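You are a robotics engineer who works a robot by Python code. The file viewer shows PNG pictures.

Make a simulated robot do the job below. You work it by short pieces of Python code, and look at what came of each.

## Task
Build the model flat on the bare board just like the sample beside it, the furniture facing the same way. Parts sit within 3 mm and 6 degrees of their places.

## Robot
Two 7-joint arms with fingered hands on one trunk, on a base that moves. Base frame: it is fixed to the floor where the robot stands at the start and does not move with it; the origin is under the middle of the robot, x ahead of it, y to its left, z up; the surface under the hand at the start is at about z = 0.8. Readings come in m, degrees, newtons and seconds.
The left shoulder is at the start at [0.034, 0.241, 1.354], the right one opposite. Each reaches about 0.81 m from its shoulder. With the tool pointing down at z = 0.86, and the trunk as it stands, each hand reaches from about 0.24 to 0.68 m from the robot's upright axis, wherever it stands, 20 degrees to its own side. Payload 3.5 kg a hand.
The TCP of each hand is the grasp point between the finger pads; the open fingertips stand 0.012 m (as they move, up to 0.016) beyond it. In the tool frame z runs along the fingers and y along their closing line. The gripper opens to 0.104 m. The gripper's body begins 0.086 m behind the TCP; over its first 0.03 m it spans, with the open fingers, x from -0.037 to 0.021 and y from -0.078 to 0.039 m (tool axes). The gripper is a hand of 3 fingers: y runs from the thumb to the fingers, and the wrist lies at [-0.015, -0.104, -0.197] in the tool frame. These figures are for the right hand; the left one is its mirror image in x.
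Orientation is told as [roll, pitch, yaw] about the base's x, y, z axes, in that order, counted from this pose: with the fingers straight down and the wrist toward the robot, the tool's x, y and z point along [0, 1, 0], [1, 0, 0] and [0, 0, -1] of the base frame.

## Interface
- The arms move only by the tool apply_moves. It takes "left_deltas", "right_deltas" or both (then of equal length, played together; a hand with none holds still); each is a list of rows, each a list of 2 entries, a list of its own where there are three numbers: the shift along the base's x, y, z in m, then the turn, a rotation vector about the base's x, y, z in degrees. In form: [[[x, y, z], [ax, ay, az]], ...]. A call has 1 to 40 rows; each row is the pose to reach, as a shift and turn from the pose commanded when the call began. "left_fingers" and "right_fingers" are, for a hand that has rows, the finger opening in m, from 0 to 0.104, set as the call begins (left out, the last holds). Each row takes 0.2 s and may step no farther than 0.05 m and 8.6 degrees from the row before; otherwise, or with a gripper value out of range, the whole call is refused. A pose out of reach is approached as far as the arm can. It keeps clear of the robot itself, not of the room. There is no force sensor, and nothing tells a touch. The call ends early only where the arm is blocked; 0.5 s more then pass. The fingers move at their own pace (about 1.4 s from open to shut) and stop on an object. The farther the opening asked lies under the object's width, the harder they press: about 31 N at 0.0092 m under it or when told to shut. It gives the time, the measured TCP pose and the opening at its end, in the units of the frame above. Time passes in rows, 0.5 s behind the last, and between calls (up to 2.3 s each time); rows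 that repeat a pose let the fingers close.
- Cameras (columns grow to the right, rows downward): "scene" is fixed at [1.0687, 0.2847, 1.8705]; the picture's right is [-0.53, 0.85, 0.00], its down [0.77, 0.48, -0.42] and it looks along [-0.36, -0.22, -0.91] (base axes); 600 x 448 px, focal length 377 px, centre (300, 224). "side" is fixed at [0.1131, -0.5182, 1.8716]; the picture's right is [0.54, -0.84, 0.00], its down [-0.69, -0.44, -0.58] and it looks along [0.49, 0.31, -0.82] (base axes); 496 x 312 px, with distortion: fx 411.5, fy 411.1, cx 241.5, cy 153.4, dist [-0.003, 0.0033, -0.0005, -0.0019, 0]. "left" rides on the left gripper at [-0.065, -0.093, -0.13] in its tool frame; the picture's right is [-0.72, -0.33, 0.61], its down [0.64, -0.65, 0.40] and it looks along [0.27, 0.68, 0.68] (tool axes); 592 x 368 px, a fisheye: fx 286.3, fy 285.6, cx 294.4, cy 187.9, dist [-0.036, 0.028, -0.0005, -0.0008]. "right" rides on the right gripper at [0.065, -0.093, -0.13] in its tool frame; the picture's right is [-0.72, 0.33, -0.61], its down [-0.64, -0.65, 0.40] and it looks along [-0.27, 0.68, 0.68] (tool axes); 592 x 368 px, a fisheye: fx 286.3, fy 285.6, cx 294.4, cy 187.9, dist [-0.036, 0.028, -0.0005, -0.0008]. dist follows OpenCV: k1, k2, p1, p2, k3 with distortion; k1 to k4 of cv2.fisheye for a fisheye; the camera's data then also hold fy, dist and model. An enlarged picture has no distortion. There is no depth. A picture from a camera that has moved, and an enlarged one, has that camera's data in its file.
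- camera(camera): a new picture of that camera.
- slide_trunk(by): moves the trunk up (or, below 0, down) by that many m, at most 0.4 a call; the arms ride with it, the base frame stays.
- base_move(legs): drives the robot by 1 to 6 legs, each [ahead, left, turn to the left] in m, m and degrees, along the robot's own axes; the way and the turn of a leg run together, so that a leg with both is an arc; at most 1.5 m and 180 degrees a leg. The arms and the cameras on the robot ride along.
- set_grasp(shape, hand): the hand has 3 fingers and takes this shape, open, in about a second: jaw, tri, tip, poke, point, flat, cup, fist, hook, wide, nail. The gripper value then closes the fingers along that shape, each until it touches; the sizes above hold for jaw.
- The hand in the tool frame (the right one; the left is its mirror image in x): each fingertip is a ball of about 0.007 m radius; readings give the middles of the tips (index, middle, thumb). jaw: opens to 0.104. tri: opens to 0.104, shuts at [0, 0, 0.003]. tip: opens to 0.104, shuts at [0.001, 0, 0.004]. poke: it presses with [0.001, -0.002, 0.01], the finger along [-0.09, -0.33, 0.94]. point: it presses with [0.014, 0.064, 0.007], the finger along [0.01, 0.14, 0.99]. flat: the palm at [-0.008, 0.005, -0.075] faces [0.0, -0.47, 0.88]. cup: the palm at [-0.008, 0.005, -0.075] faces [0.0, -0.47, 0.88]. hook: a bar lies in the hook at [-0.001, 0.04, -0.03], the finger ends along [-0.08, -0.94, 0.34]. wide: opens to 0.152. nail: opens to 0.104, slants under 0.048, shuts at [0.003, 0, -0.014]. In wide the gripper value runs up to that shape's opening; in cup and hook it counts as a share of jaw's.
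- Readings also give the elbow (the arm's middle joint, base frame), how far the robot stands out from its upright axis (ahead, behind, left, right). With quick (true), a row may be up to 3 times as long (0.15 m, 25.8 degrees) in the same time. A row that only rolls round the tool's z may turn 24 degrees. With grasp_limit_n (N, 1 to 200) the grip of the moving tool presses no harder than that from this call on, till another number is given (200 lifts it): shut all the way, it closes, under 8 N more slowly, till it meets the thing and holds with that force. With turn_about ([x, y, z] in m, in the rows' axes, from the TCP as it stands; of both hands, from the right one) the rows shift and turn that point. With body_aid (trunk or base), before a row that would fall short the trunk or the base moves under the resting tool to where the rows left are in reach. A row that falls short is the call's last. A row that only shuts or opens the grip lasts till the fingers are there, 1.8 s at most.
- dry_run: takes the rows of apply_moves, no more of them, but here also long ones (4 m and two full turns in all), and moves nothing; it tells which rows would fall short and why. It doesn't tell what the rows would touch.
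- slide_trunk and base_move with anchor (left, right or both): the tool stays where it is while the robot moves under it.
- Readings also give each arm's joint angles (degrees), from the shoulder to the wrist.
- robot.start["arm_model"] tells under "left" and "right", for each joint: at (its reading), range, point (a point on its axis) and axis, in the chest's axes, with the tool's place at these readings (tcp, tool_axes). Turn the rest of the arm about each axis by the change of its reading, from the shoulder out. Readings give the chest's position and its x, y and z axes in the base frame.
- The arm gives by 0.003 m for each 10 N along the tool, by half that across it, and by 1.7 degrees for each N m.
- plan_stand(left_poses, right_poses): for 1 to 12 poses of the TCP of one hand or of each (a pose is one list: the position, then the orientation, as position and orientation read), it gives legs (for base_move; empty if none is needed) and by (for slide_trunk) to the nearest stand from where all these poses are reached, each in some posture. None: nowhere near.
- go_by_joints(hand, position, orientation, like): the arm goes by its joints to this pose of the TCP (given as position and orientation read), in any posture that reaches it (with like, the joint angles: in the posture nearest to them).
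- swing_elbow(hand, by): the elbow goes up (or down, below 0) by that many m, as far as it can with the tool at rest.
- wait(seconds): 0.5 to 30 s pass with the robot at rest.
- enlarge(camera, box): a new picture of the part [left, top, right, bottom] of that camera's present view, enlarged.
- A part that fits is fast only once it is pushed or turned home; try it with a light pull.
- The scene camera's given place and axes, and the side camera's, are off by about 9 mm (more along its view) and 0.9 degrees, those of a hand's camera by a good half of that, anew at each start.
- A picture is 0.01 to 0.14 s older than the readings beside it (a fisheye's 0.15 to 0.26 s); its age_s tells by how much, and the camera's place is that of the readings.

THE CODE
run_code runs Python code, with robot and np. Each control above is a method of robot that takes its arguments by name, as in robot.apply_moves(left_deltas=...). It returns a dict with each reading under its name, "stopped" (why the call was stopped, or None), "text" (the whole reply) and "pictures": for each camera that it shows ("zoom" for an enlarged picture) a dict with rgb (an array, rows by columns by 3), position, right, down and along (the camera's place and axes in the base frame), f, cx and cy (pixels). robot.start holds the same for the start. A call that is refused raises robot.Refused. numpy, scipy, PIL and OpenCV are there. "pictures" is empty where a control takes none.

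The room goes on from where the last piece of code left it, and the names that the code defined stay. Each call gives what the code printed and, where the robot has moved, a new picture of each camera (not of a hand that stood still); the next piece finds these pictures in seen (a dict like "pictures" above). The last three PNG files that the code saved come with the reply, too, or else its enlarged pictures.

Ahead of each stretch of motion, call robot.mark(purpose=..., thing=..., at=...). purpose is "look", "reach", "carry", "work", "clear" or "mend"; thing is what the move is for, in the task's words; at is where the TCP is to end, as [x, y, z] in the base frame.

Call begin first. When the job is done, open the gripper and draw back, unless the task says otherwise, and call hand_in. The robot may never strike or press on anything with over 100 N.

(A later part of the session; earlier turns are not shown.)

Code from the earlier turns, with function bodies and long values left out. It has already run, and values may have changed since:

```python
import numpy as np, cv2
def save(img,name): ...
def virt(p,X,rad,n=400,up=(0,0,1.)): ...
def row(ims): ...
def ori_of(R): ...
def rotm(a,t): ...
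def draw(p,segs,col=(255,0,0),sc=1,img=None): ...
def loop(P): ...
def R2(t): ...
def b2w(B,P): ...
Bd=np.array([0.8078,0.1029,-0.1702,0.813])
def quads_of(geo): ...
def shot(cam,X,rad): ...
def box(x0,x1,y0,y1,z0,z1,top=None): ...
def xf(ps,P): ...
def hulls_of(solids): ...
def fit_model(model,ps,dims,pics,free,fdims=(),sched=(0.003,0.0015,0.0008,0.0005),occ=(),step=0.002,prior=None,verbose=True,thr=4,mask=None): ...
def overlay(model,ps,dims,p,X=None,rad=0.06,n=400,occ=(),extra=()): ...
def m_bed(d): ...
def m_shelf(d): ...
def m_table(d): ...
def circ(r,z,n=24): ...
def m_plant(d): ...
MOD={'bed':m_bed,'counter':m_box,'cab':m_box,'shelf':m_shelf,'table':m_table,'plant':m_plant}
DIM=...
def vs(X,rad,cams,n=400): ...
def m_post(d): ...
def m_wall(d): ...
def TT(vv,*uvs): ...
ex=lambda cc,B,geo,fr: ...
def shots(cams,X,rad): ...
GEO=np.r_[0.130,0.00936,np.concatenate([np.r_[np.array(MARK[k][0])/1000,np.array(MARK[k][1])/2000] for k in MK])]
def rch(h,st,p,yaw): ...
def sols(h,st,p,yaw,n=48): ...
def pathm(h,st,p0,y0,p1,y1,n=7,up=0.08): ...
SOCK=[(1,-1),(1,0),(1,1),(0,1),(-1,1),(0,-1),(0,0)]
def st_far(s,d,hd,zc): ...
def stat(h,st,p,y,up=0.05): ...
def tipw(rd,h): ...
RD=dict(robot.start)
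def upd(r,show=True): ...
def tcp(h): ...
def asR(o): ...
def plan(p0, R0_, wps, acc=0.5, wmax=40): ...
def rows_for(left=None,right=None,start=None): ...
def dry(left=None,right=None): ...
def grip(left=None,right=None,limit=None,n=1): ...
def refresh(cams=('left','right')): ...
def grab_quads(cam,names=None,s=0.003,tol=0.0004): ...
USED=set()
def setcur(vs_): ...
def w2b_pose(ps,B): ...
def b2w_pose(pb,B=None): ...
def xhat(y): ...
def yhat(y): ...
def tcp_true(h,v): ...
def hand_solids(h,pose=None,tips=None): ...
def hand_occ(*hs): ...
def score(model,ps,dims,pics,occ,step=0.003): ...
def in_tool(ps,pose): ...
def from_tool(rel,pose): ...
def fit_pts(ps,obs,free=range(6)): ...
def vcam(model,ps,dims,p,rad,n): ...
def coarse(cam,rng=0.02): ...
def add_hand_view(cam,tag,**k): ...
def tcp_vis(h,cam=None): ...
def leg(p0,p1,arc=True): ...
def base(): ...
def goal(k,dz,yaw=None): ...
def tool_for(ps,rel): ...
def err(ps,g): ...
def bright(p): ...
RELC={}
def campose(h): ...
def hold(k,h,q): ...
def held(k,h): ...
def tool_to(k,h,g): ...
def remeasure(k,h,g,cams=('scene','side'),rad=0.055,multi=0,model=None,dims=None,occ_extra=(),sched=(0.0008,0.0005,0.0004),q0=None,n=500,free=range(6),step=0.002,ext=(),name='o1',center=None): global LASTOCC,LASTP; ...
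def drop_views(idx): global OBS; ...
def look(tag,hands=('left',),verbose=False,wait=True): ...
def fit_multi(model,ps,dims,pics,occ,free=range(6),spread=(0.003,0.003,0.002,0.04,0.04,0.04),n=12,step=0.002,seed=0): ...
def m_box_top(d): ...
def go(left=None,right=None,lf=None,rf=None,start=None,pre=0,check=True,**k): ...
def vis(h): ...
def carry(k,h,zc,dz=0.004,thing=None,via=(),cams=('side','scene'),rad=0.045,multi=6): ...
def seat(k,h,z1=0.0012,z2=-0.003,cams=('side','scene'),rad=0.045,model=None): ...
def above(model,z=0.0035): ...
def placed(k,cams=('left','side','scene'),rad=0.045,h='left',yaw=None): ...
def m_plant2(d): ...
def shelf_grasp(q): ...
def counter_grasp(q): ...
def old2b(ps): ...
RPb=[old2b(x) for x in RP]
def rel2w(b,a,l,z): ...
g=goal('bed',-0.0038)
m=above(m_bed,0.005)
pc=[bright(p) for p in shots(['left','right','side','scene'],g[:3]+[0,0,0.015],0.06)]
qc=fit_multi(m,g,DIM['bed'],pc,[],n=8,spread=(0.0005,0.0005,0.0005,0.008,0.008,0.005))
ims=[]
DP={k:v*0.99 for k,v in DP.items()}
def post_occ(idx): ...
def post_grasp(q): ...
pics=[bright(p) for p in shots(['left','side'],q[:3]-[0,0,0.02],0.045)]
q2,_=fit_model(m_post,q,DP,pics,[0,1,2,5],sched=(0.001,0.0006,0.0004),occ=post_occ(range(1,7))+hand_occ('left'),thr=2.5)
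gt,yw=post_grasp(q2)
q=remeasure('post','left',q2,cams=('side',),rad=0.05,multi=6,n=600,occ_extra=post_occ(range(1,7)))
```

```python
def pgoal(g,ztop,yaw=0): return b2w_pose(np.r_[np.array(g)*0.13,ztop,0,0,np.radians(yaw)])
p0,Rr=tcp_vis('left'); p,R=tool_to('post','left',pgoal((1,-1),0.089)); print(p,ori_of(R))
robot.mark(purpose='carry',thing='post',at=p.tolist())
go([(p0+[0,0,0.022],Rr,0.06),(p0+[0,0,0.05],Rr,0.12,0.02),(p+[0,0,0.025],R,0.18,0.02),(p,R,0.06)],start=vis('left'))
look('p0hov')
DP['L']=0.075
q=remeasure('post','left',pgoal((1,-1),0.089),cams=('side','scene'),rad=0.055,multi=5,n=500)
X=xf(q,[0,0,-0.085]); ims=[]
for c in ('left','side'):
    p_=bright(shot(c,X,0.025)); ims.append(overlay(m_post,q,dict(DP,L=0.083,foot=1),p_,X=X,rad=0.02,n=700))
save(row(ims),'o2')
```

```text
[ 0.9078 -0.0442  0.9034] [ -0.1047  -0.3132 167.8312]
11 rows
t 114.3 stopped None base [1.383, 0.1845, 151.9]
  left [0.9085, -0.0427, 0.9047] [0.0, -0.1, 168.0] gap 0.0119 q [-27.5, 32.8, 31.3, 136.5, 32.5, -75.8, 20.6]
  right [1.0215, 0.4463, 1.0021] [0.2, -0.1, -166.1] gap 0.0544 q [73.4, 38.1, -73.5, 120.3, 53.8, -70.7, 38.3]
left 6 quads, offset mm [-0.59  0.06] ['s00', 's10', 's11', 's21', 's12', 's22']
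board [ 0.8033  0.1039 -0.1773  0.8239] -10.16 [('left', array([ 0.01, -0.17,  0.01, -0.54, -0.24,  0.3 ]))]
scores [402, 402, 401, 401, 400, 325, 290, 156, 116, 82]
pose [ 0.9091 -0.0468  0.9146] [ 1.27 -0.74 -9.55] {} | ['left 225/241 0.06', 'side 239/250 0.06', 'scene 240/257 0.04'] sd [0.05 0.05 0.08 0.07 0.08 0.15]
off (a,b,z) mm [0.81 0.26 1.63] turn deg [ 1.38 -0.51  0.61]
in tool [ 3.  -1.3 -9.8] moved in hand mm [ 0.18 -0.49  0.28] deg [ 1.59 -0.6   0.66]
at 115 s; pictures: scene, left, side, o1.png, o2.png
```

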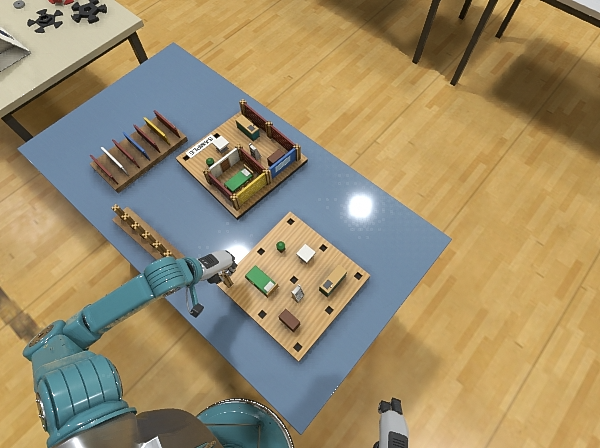

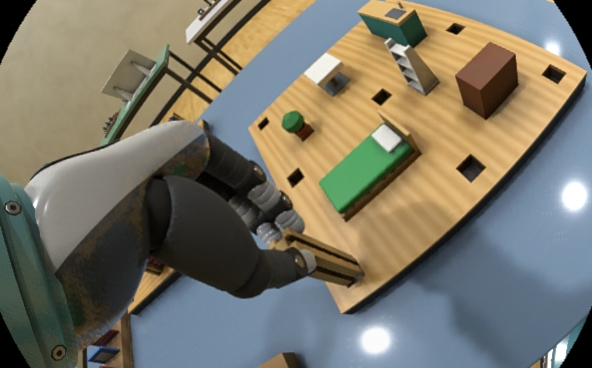

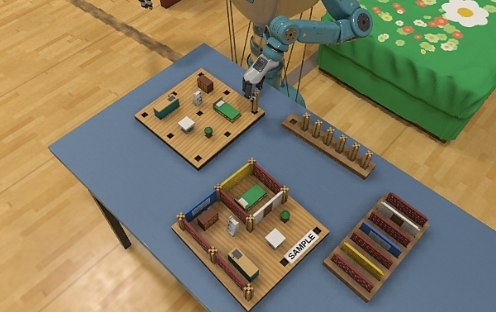

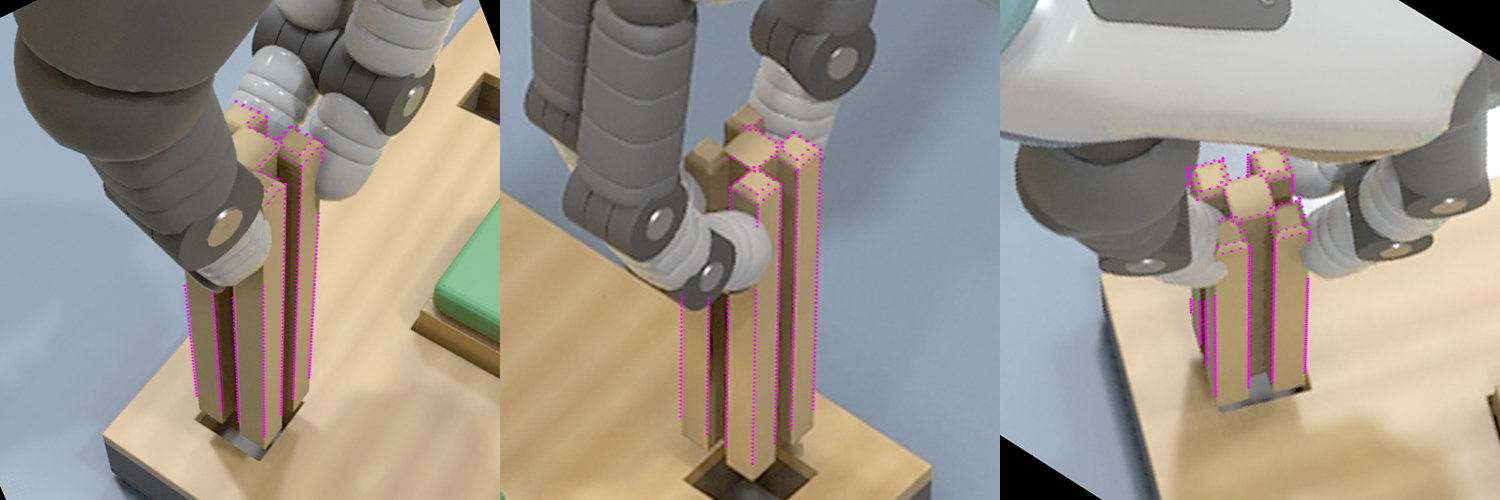

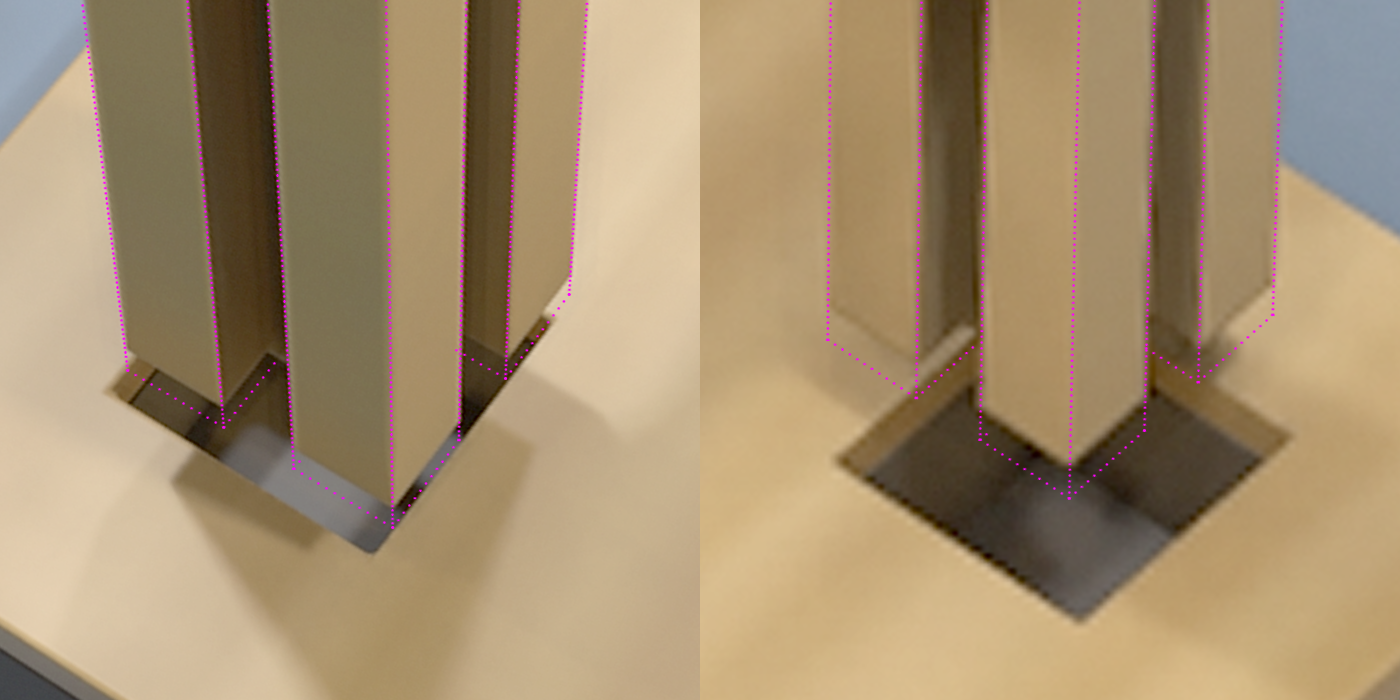

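```python
pics=LASTP
q3,dp=fit_model(m_post,q,dict(DP,L=0.080,foot=1),pics,range(6),['L'],sched=(0.0008,0.0005),occ=LASTOCC,thr=2.5,step=0.001)
ims=[]
for c,gk in (('left','s21'),('scene','s02'),('side','s12'),('scene','s11')):
    X=b2w(Bd,quads_of(GEO)[gk]); p_=bright(shot(c,X.mean(0),0.025)); v=virt(p_,X.mean(0),0.018,500); im=draw(v,loop(X-[0,0,0.015]),(255,0,255)); im=draw(v,loop(X-[0,0,0.018]),(0,255,255),img=im); ims.append(im)
save(row(ims),'o1')
try:
    X=xf(q,[0,0,-0.08]); p_=bright(shot('right',X,0.03)); save(overlay(m_post,q3,dp,p_,X=X,rad=0.025,n=700),'o2')
except Exception as e: print(e)
```

```text
pose [ 0.9091 -0.0468  0.9145] [ 1.29 -0.77 -9.51] {'L': 80.44} | ['left 529/561 0.07', 'side 553/585 0.06', 'scene 552/588 0.04'] sd [0.03 0.03 0.06 0.04 0.04 0.1 ]
at 115 s; pictures: o1.png, o2.png
```

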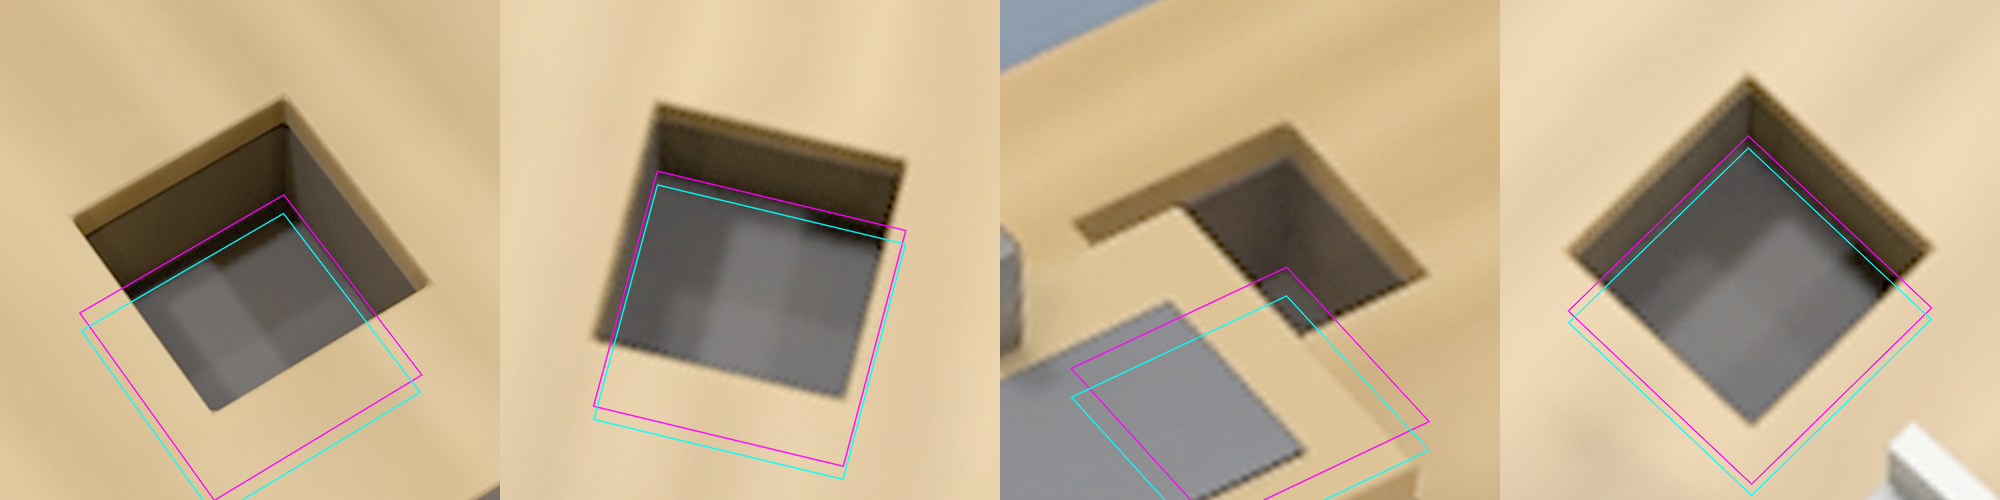

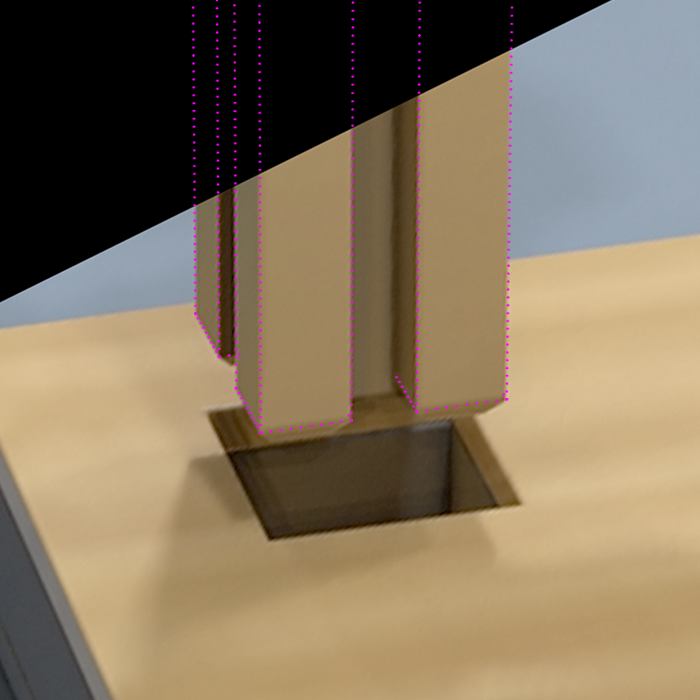

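```python
DPF=dict(DP,L=0.0804,foot=1); hold('post','left',q3)
def foot(q,g): 
    Rz=rotm(np.array([0,0,1.]),Bd[2]); d=Rz.T@(xf(q,[0,0,-0.082])-b2w(Bd,np.array(g)*0.13)); print('foot (a,b,z) mm',(d*1000).round(2)); return d
g=(1,-1); foot(q3,g)
w=[(*tool_to('post','left',pgoal(g,0.085)),0.02),(*tool_to('post','left',pgoal(g,0.077)),0.02)]
go(w,start=vis('left')); look('p0in')
q=remeasure('post','left',pgoal(g,0.077),cams=('side','scene'),rad=0.055,dims=dict(DP,L=0.074),sched=(0.0008,0.0005,0.0004)); foot(q,g)
```

```text
foot (a,b,z) mm [1.57 2.28 8.64]
4 rows
t 116.0 stopped None base [1.3829, 0.1845, 151.9]
  left [0.9071, -0.0433, 0.8908] [1.6, -0.5, 167.4] gap 0.0119 q [-27.9, 31.8, 29.1, 135.0, 29.3, -73.2, 19.5]
  right [1.0215, 0.4463, 1.0021] [0.2, -0.1, -166.1] gap 0.0544 q [73.4, 38.1, -73.5, 120.3, 53.8, -70.7, 38.3]
left 6 quads, offset mm [-0.79  0.52] ['s00', 's10', 's11', 's21', 's12', 's22']
board [ 0.8033  0.1039 -0.1773  0.8239] -10.16 [('left', array([ 0.04,  0.01, -0.02,  0.26, -0.21, -1.19]))]
pose [ 0.9082 -0.0475  0.9002] [  0.09  -0.11 -10.13] {} | ['left 234/242 0.07', 'side 246/263 0.06', 'scene 219/229 0.04'] sd [0.05 0.05 0.08 0.07 0.08 0.15]
off (a,b,z) mm [-0.01 -0.53 -0.74] turn deg [ 0.11 -0.09  0.02]
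in tool [ 3.  -1.3 -9.7] moved in hand mm [ 0.03  0.03 -0.05] deg [ 0.09 -0.02 -0.13]
foot (a,b,z) mm [ 0.12 -0.38 -5.73]
at 117 s; pictures: scene, left, side, o1.png
```

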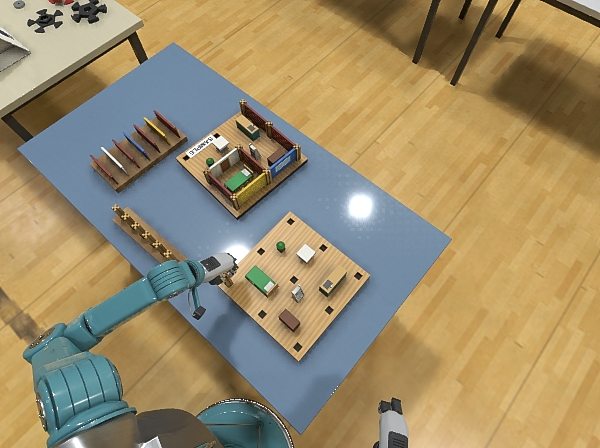

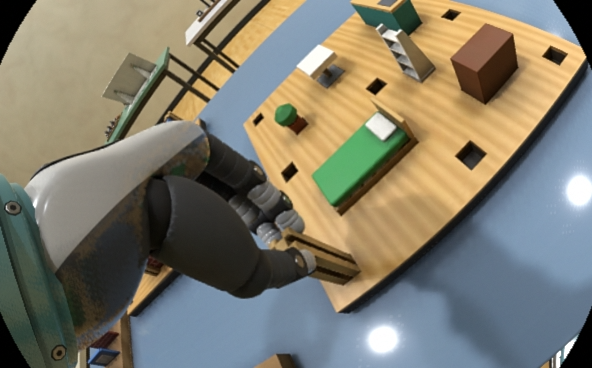

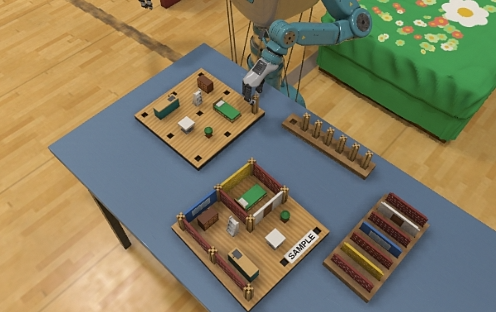

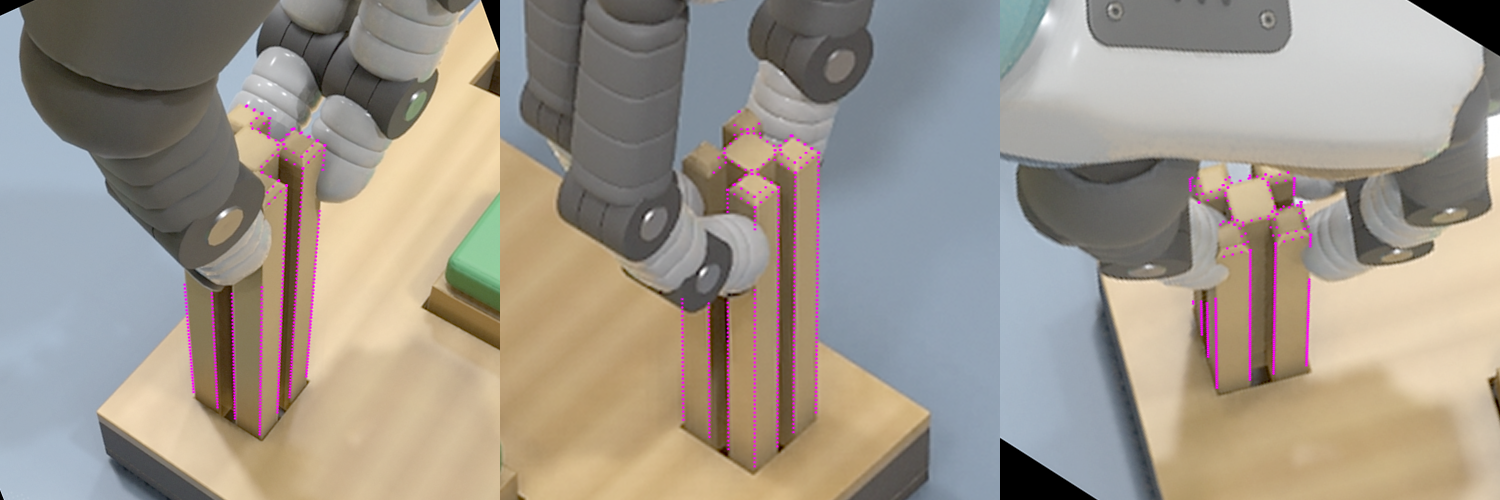

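```python
robot.mark(purpose='work',thing='post',at=tool_to('post','left',pgoal(g,0.065))[0].tolist())
p0,Rr=tcp_vis('left'); Rz=rotm(np.array([0,0,1.]),Bd[2])
go([(p0+Rz@[0,0.0002,0.063-0.0763],Rr,0.03)],start=vis('left')); look('p0home')
q=remeasure('post','left',pgoal(g,0.065),cams=('side','scene'),rad=0.055,dims=dict(DP,L=0.063),multi=4); foot(q,g)
print('hand top-equivalent', (tcp_vis('left')[0]-p0)*1000)
Xs=np.array([0.4105,-0.2313,0.8917])+[0.003,0,-0.0015]; pics=[bright(p) for p in shots(['scene','side'],Xs-[0,0,0.03],0.05)]
qs=fit_multi(m_post,np.r_[Xs,0,0,np.radians(-14)],dict(DP,L=0.02),pics,[],free=[0,1,2,5],n=6,spread=(0.002,0.002,0.001,0,0,0.01)); print('sample post top over board',qs[2]-Bd[3])
```

```text
3 rows
t 117.7 stopped None base [1.383, 0.1845, 151.9]
  left [0.9079, -0.0426, 0.881] [1.6, -0.8, 167.4] gap 0.0111 q [-28.0, 30.9, 27.8, 133.5, 28.0, -71.0, 19.0]
  right [1.0218, 0.4465, 1.0021] [0.2, -0.1, -166.1] gap 0.0544 q [73.4, 38.1, -73.5, 120.3, 53.8, -70.7, 38.3]
left 5 quads, offset mm [-0.69  0.42] ['s00', 's10', 's11', 's21', 's22']
board [ 0.8032  0.104  -0.1773  0.8239] -10.16 [('left', array([ 0.02, -0.08, -0.01,  0.69, -0.69,  0.88]))]
scores [321, 321, 321, 321, 252, 191, 103, 95]
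pose [ 0.908  -0.0471  0.8901] [ -0.15   0.18 -10.37] {} | ['left 188/199 0.06', 'side 211/224 0.06', 'scene 175/187 0.05'] sd [0.06 0.05 0.09 0.09 0.11 0.17]
off (a,b,z) mm [-0.23 -0.18  1.21] turn deg [-0.18  0.15 -0.21]
in tool [  3.1  -1.7 -10.7] moved in hand mm [ 0.28 -0.14  1.01] deg [-0.32  0.11 -0.22]
foot (a,b,z) mm [ -0.45  -0.44 -15.79]
hand top-equivalent [ -0.5112   0.5828 -11.088 ]
scores [147, 147, 147, 147, 147, 147, 147, 147, 110, 63, 56, 34]
pose [ 0.413  -0.2314  0.8902] [  0.     0.   -14.12] {} | ['scene 150/162 0.09', 'side 149/171 0.07'] sd [0.05 0.04 0.08 0.28]
sample post top over board 0.06633818493366894
at 118 s; pictures: scene, left, side, o1.png
```

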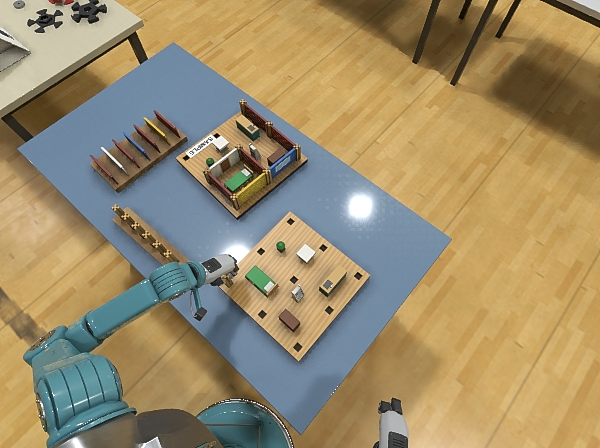

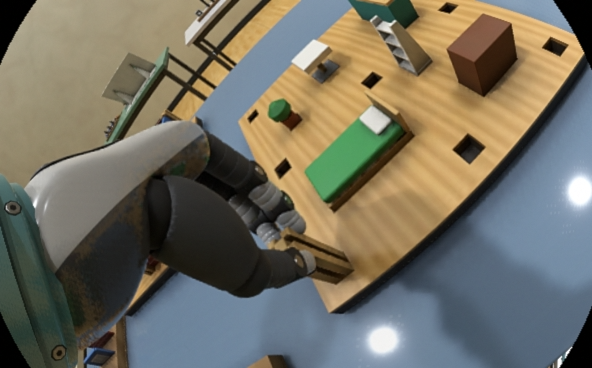

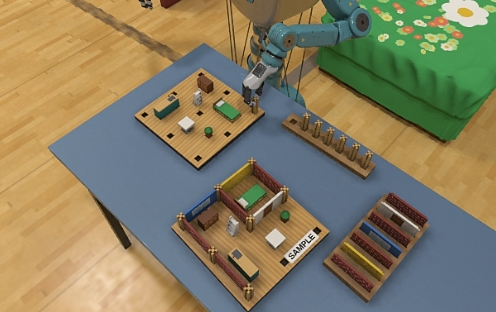

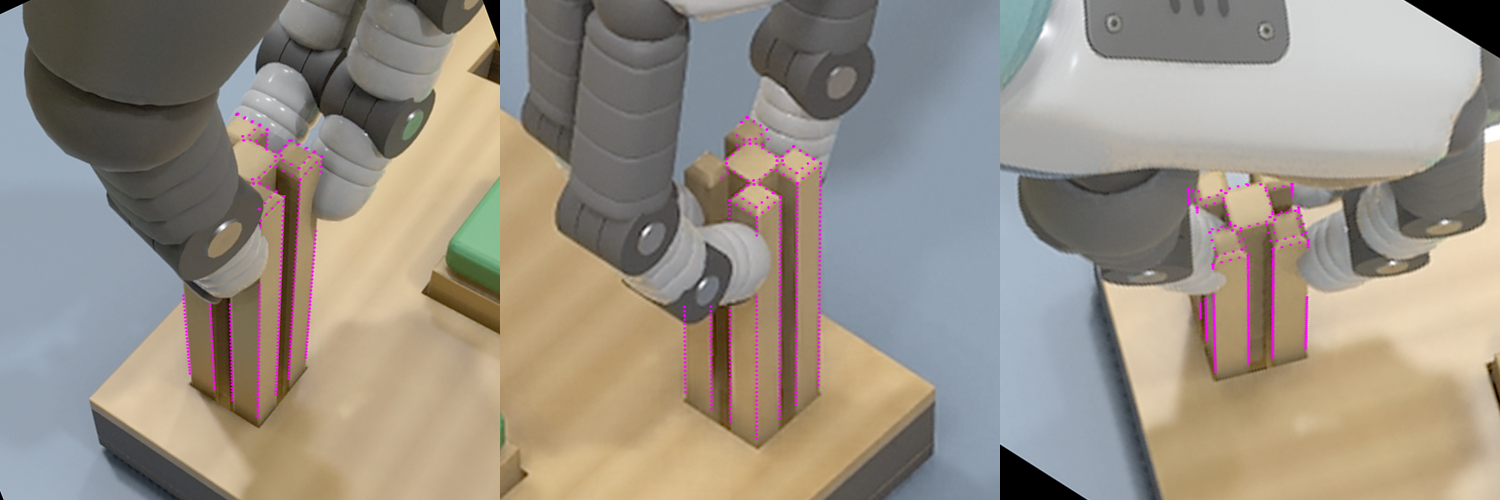

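```python
p0,Rr=tcp_vis('left')
go([(p0+[0,0,0.006],Rr,0.02)],start=vis('left')); look('p0pull')
q=remeasure('post','left',pgoal(g,0.0662),cams=('side','scene'),rad=0.055,dims=dict(DP,L=0.063),multi=4); foot(q,g)
print('hand moved', (tcp_vis('left')[0]-p0)*1000)
```

```text
2 rows
t 119.0 stopped None base [1.383, 0.1845, 151.9]
  left [0.9072, -0.0438, 0.8841] [1.7, -0.5, 167.4] gap 0.0111 q [-28.1, 31.2, 28.3, 134.1, 28.5, -71.9, 19.2]
  right [1.0215, 0.4463, 1.0022] [0.2, -0.1, -166.1] gap 0.0544 q [73.4, 38.1, -73.4, 120.3, 53.8, -70.7, 38.3]
left 5 quads, offset mm [-0.68  0.64] ['s00', 's10', 's11', 's21', 's22']
board [ 0.8033  0.104  -0.1772  0.8237] -10.15 [('left', array([ 0.02,  0.09,  0.04, -0.43, -1.37, -0.62]))]
scores [330, 330, 330, 330, 329, 269, 126, 72]
pose [ 0.9084 -0.0473  0.8924] [  0.17  -0.09 -10.91] {} | ['left 199/206 0.07', 'side 207/219 0.06', 'scene 190/209 0.05'] sd [0.05 0.05 0.08 0.09 0.1  0.16]
off (a,b,z) mm [ 0.19 -0.44  2.53] turn deg [ 0.18 -0.06 -0.75]
in tool [ 3.1 -1.5 -9.4] moved in hand mm [-0.15  0.03 -1.12] deg [ 0.39 -0.07 -0.56]
foot (a,b,z) mm [  0.27  -0.18 -13.27]
hand moved [ 0.5871 -0.2917  3.6623]
at 120 s; pictures: scene, left, side, o1.png
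```

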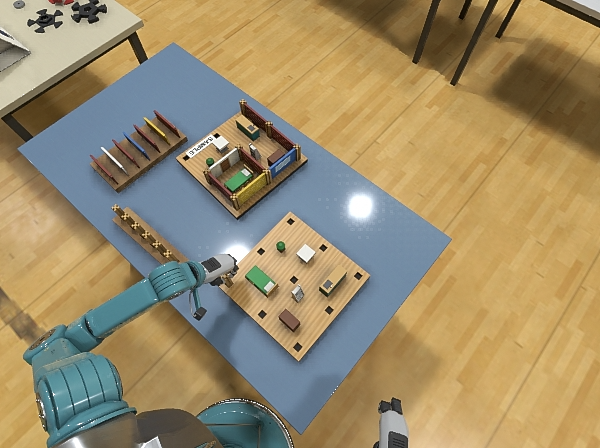

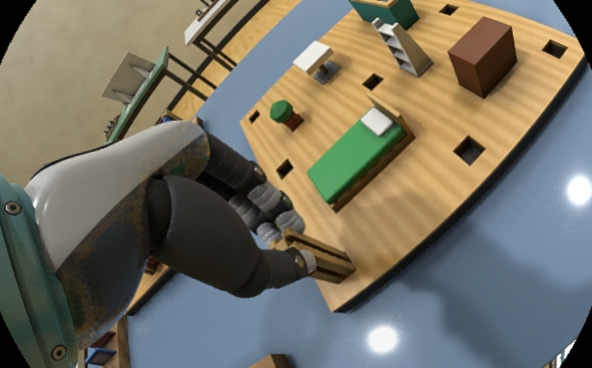

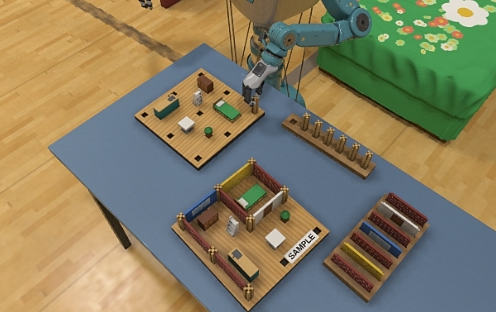

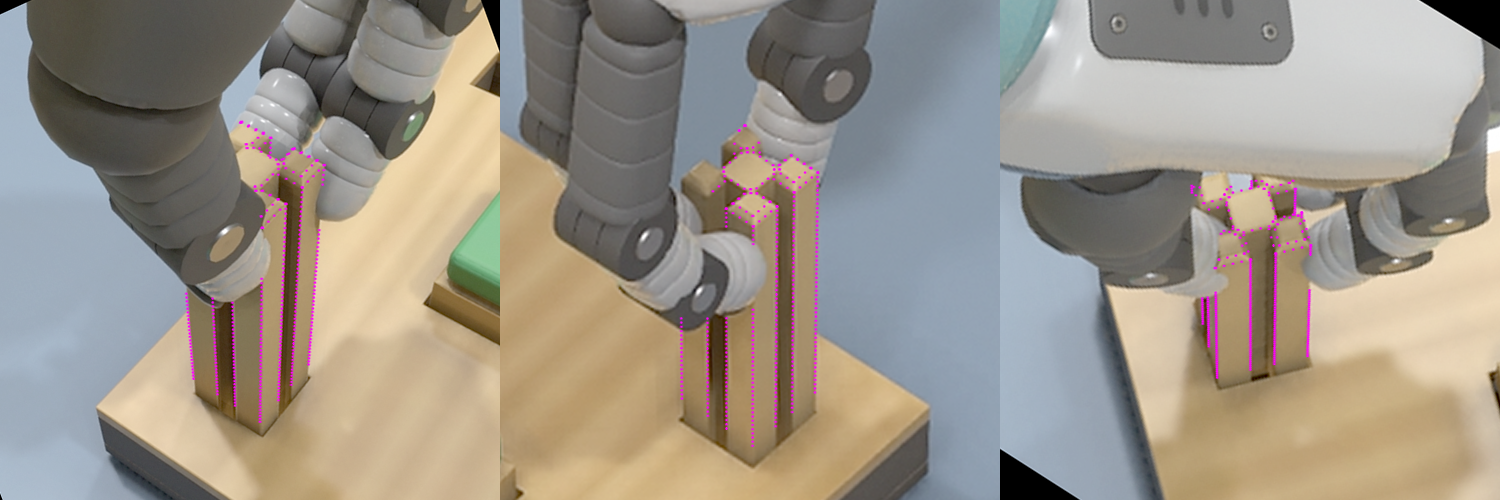

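```python
p0,Rr=tcp_vis('left')
go([(p0+[0,0,-0.0025-0.0075],Rr,0.02)],start=vis('left'),lf=0.0,grasp_limit_n=25); look('p0firm')
q=remeasure('post','left',pgoal(g,0.0662),cams=('side','scene'),rad=0.055,dims=dict(DP,L=0.063),multi=4,name='o2')
p1_=tcp_vis('left')[0]; print('hand moved', (p1_-p0)*1000)
```

```text
3 rows
t 120.6 stopped None base [1.383, 0.1845, 151.9]
  left [0.9063, -0.0443, 0.8797] [1.7, -0.9, 167.3] gap 0.011 q [-28.0, 30.8, 27.6, 133.3, 27.7, -70.6, 18.9]
  right [1.0236, 0.4469, 1.0004] [0.2, -0.1, -166.1] gap 0.0544 q [73.3, 38.1, -73.5, 120.3, 53.8, -70.7, 38.3]
left 5 quads, offset mm [-0.78  0.74] ['s00', 's10', 's11', 's21', 's22']
board [ 0.8033  0.104  -0.1771  0.8235] -10.15 [('left', array([ 0.03,  0.1 ,  0.02,  0.15, -1.19,  0.03]))]
scores [320, 320, 320, 289, 260, 188, 114, 67]
pose [ 0.9079 -0.0468  0.8897] [ -0.19   0.   -10.54] {} | ['left 197/204 0.06', 'side 192/205 0.06', 'scene 186/200 0.05'] sd [0.05 0.05 0.08 0.09 0.11 0.17]
off (a,b,z) mm [-0.46 -0.08 -0.05] turn deg [-0.19 -0.03 -0.39]
in tool [  3.4  -1.7 -11.5] moved in hand mm [ 0.13 -0.27  2.29] deg [-0.39 -0.25  0.42]
hand moved [-0.7686  0.8053 -4.8683]
at 121 s; pictures: scene, left, side, o2.png
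```

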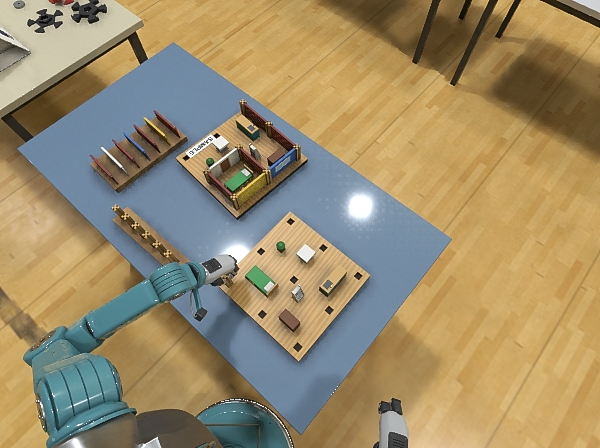

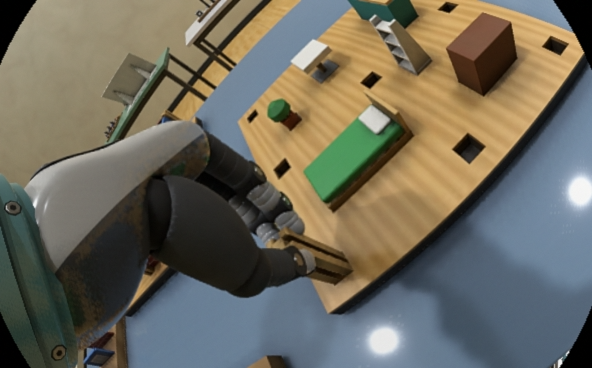

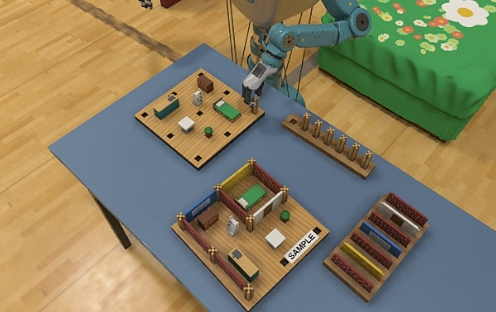

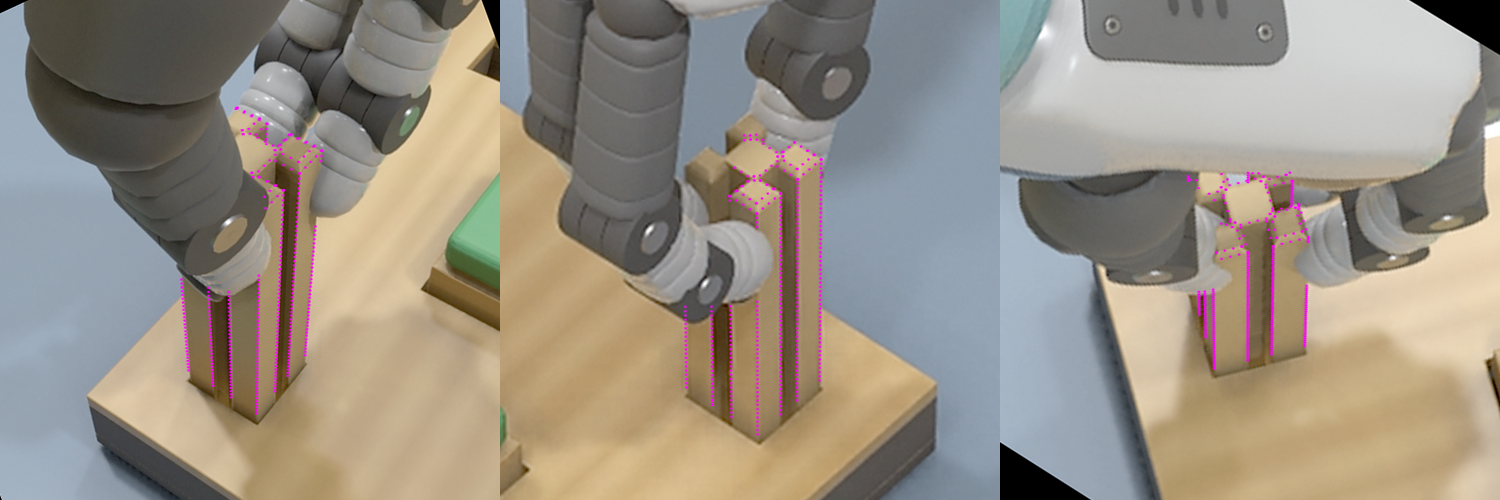

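```python
p0,Rr=tcp_vis('left')
go([(p0+[0,0,0.0075+0.0018],Rr,0.03)],start=vis('left'),grasp_limit_n=12); look('p0pull2')
q=remeasure('post','left',pgoal(g,0.0662),cams=('side','scene'),rad=0.055,dims=dict(DP,L=0.063),multi=4,name='o2')
p1_=tcp_vis('left')[0]; print('hand moved', (p1_-p0)*1000)
```

```text
3 rows
t 122.2 stopped None base [1.3829, 0.1845, 151.9]
  left [0.9073, -0.044, 0.8827] [1.6, -0.6, 167.5] gap 0.0108 q [-28.1, 31.1, 28.3, 134.1, 28.5, -71.8, 19.1]
  right [1.0232, 0.4455, 1.0021] [0.2, -0.1, -166.1] gap 0.0544 q [73.4, 38.1, -73.4, 120.3, 53.8, -70.7, 38.3]
left 5 quads, offset mm [-0.48  0.25] ['s00', 's10', 's11', 's21', 's22']
board [ 0.8033  0.104  -0.1772  0.8236] -10.15 [('left', array([-0.02,  0.05,  0.04,  0.37,  0.52,  0.43]))]
scores [323, 322, 322, 322, 321, 321, 121, 75]
pose [ 0.9083 -0.0476  0.8927] [ 0.18  0.08 -9.9 ] {} | ['left 188/195 0.06', 'side 196/218 0.06', 'scene 179/195 0.06'] sd [0.05 0.05 0.08 0.09 0.1  0.17]
off (a,b,z) mm [ 0.1  -0.75  2.84] turn deg [0.16 0.11 0.25]
in tool [ 3.3 -1.5 -9.9] moved in hand mm [-0.16  0.09 -1.72] deg [0.39 0.39 0.59]
hand moved [ 0.6384 -0.8908  4.5855]
at 123 s; pictures: scene, left, side, o2.png
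```

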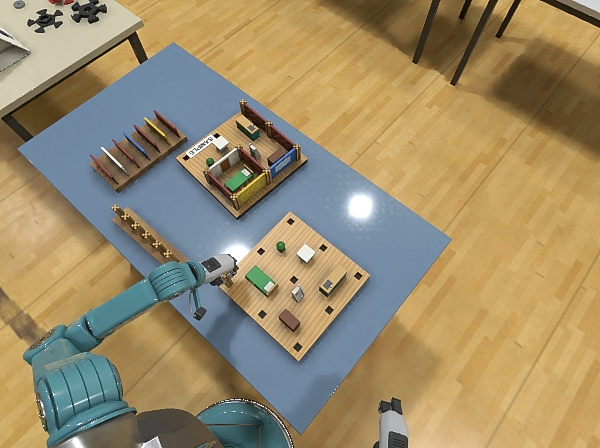

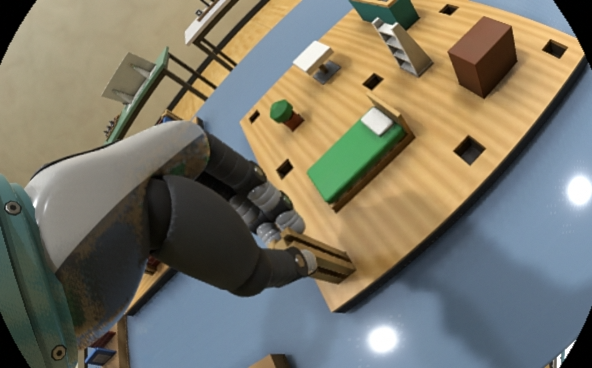

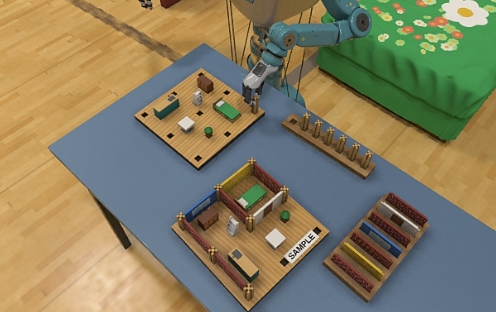

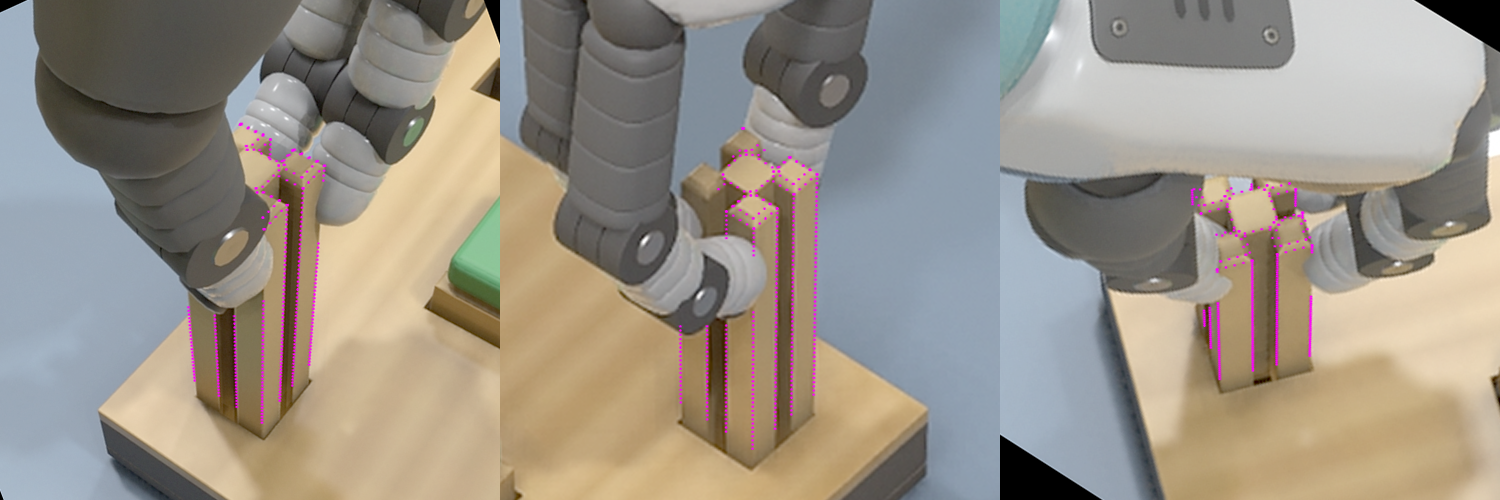

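```python
b=base(); st=(b[0],b[1],b[2],1.243)
print({g_:[stat('left',st,b2w(Bd,np.array(g_)*.13)+[0,0,.058],y,0.10) for y in (-190,-280)] for g_ in SOCK})
POSTREL=RELC['post']; PLACED={}
def sname(g): return 's%d%d'%(g[0]+1,g[1]+1)
def placed_occ(skip=None): return hulls_of([xf(q_,box(-.009,.009,-.009,.009,-.066,0)) for g_,q_ in PLACED.items() if g_!=skip])
def check_post(g,cams=('left','side','scene','right')):
    gl=pgoal(g,0.0662); pics=[bright(p) for p in shots(cams,gl[:3]-[0,0,0.03],0.045)]; occ=hand_occ('left','right')+placed_occ(g)
    qq,_=fit_model(m_post,gl,dict(DP,L=0.063),pics,range(6),sched=(0.0012,0.0007,0.0004),occ=occ,thr=2.5); print('post',g,end=' '); err(qq,gl); PLACED[g]=qq
    return [overlay(m_post,qq,dict(DP,L=0.063),p,rad=0.042,occ=occ) for p in pics]
def release_reach(g,i):
    USED.add(sname(g)); PLACED[g]=pgoal(g,0.0662)
    p0,Rr=tcp_vis('left'); gt,yw=post_grasp(b2w_pose(RPb[i]))
    robot.mark(purpose='clear',thing='post',at=(p0+[0,0,0.045]).tolist())
    grip(left=0.034)
    robot.mark(purpose='reach',thing='post',at=gt.tolist())
    go([(np.r_[p0[:2],0.93],Rr,0.12,0.02),(np.r_[gt[:2],0.93],yw,0.22,0.018),(gt+[0,0,0.028],yw,0.1)],start=vis('left'))
    look('ph%d'%i)
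    q=b2w_pose(RPb[i]); pics=[bright(p) for p in shots(['left'],q[:3]-[0,0,0.02],0.045)]
    q2=fit_multi(m_post,q,DP|{'L':0.063},pics,post_occ(range(i+1,7))+hand_occ('left'),free=[0,1],n=3,spread=(0.001,0.001,0,0,0,0)); print('rack post off',(q2-q)[:3]*1000)
    save(row([overlay(m_post,q2,DP|{'L':0.063},pics[0],rad=0.042,occ=hand_occ('left'))]+check_post(g,('side','scene'))),'o2')
    return q2
p0,Rr=tcp_vis('left')
go([(p0+Rz@[0,0.0004,-0.0033],Rr,0.02)],start=vis('left')); refresh(('left',))
qn=release_reach((1,-1),1)
```

```text
{(1, -1): [3, 38], (1, 0): [-1, 26], (1, 1): [8, 26], (0, 1): [35, 53], (-1, 1): [46, -1], (0, -1): [31, 38], (0, 0): [27, 46]}
2 rows
t 123.4 stopped None base [1.3829, 0.1845, 151.9]
  left [0.9072, -0.0434, 0.8802] [1.6, -0.7, 167.4] gap 0.01 q [-28.1, 30.8, 27.8, 133.8, 28.0, -71.2, 19.0]
  right [1.0233, 0.4456, 1.002] [0.2, -0.1, -166.1] gap 0.0544 q [73.4, 38.1, -73.5, 120.3, 53.8, -70.7, 38.3]
t 124.8 stopped None base [1.383, 0.1845, 151.9]
  left [0.9074, -0.0436, 0.8798] [1.6, -0.6, 167.5] gap 0.033 q [-28.1, 30.8, 27.8, 133.7, 28.0, -71.3, 19.0]
  right [1.0232, 0.4455, 1.0019] [0.2, -0.1, -166.1] gap 0.0544 q [73.4, 38.1, -73.5, 120.3, 53.8, -70.7, 38.3]
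10 rows
t 127.2 stopped None base [1.383, 0.1845, 151.9]
  left [0.9352, -0.2207, 0.9074] [-0.1, -0.1, 172.2] gap 0.0334 q [-43.1, 26.8, 61.3, 120.1, 60.0, -65.2, -7.7]
  right [1.0233, 0.4455, 1.002] [0.2, -0.1, -166.1] gap 0.0544 q [73.4, 38.1, -73.5, 120.3, 53.8, -70.7, 38.3]
left 3 quads, offset mm [0.21 0.26] ['s00', 's10', 's21']
board [ 0.8033  0.104  -0.177   0.8237] -10.14 [('left', array([ 0.06,  0.05,  0.01, -0.71, -0.42,  0.43]))]
scores [158, 158, 158, 158, 158, 148]
pose [ 0.9365 -0.2209  0.8888] [-0.01  0.03 -7.74] {} | ['left 280/289 0.06'] sd [0.08 0.05]
rack post off [0.1033 0.1498 0.    ]
pose [ 0.9084 -0.0469  0.8899] [-0.15  0.13 -9.98] {} | ['side 301/308 0.06', 'scene 317/320 0.05'] sd [0.05 0.06 0.09 0.12 0.11 0.18]
post (1, -1) off (a,b,z) mm [ 0.07 -0.02  0.01] turn deg [-0.17  0.11  0.16]
at 128 s; pictures: scene, left, side, o2.png
```

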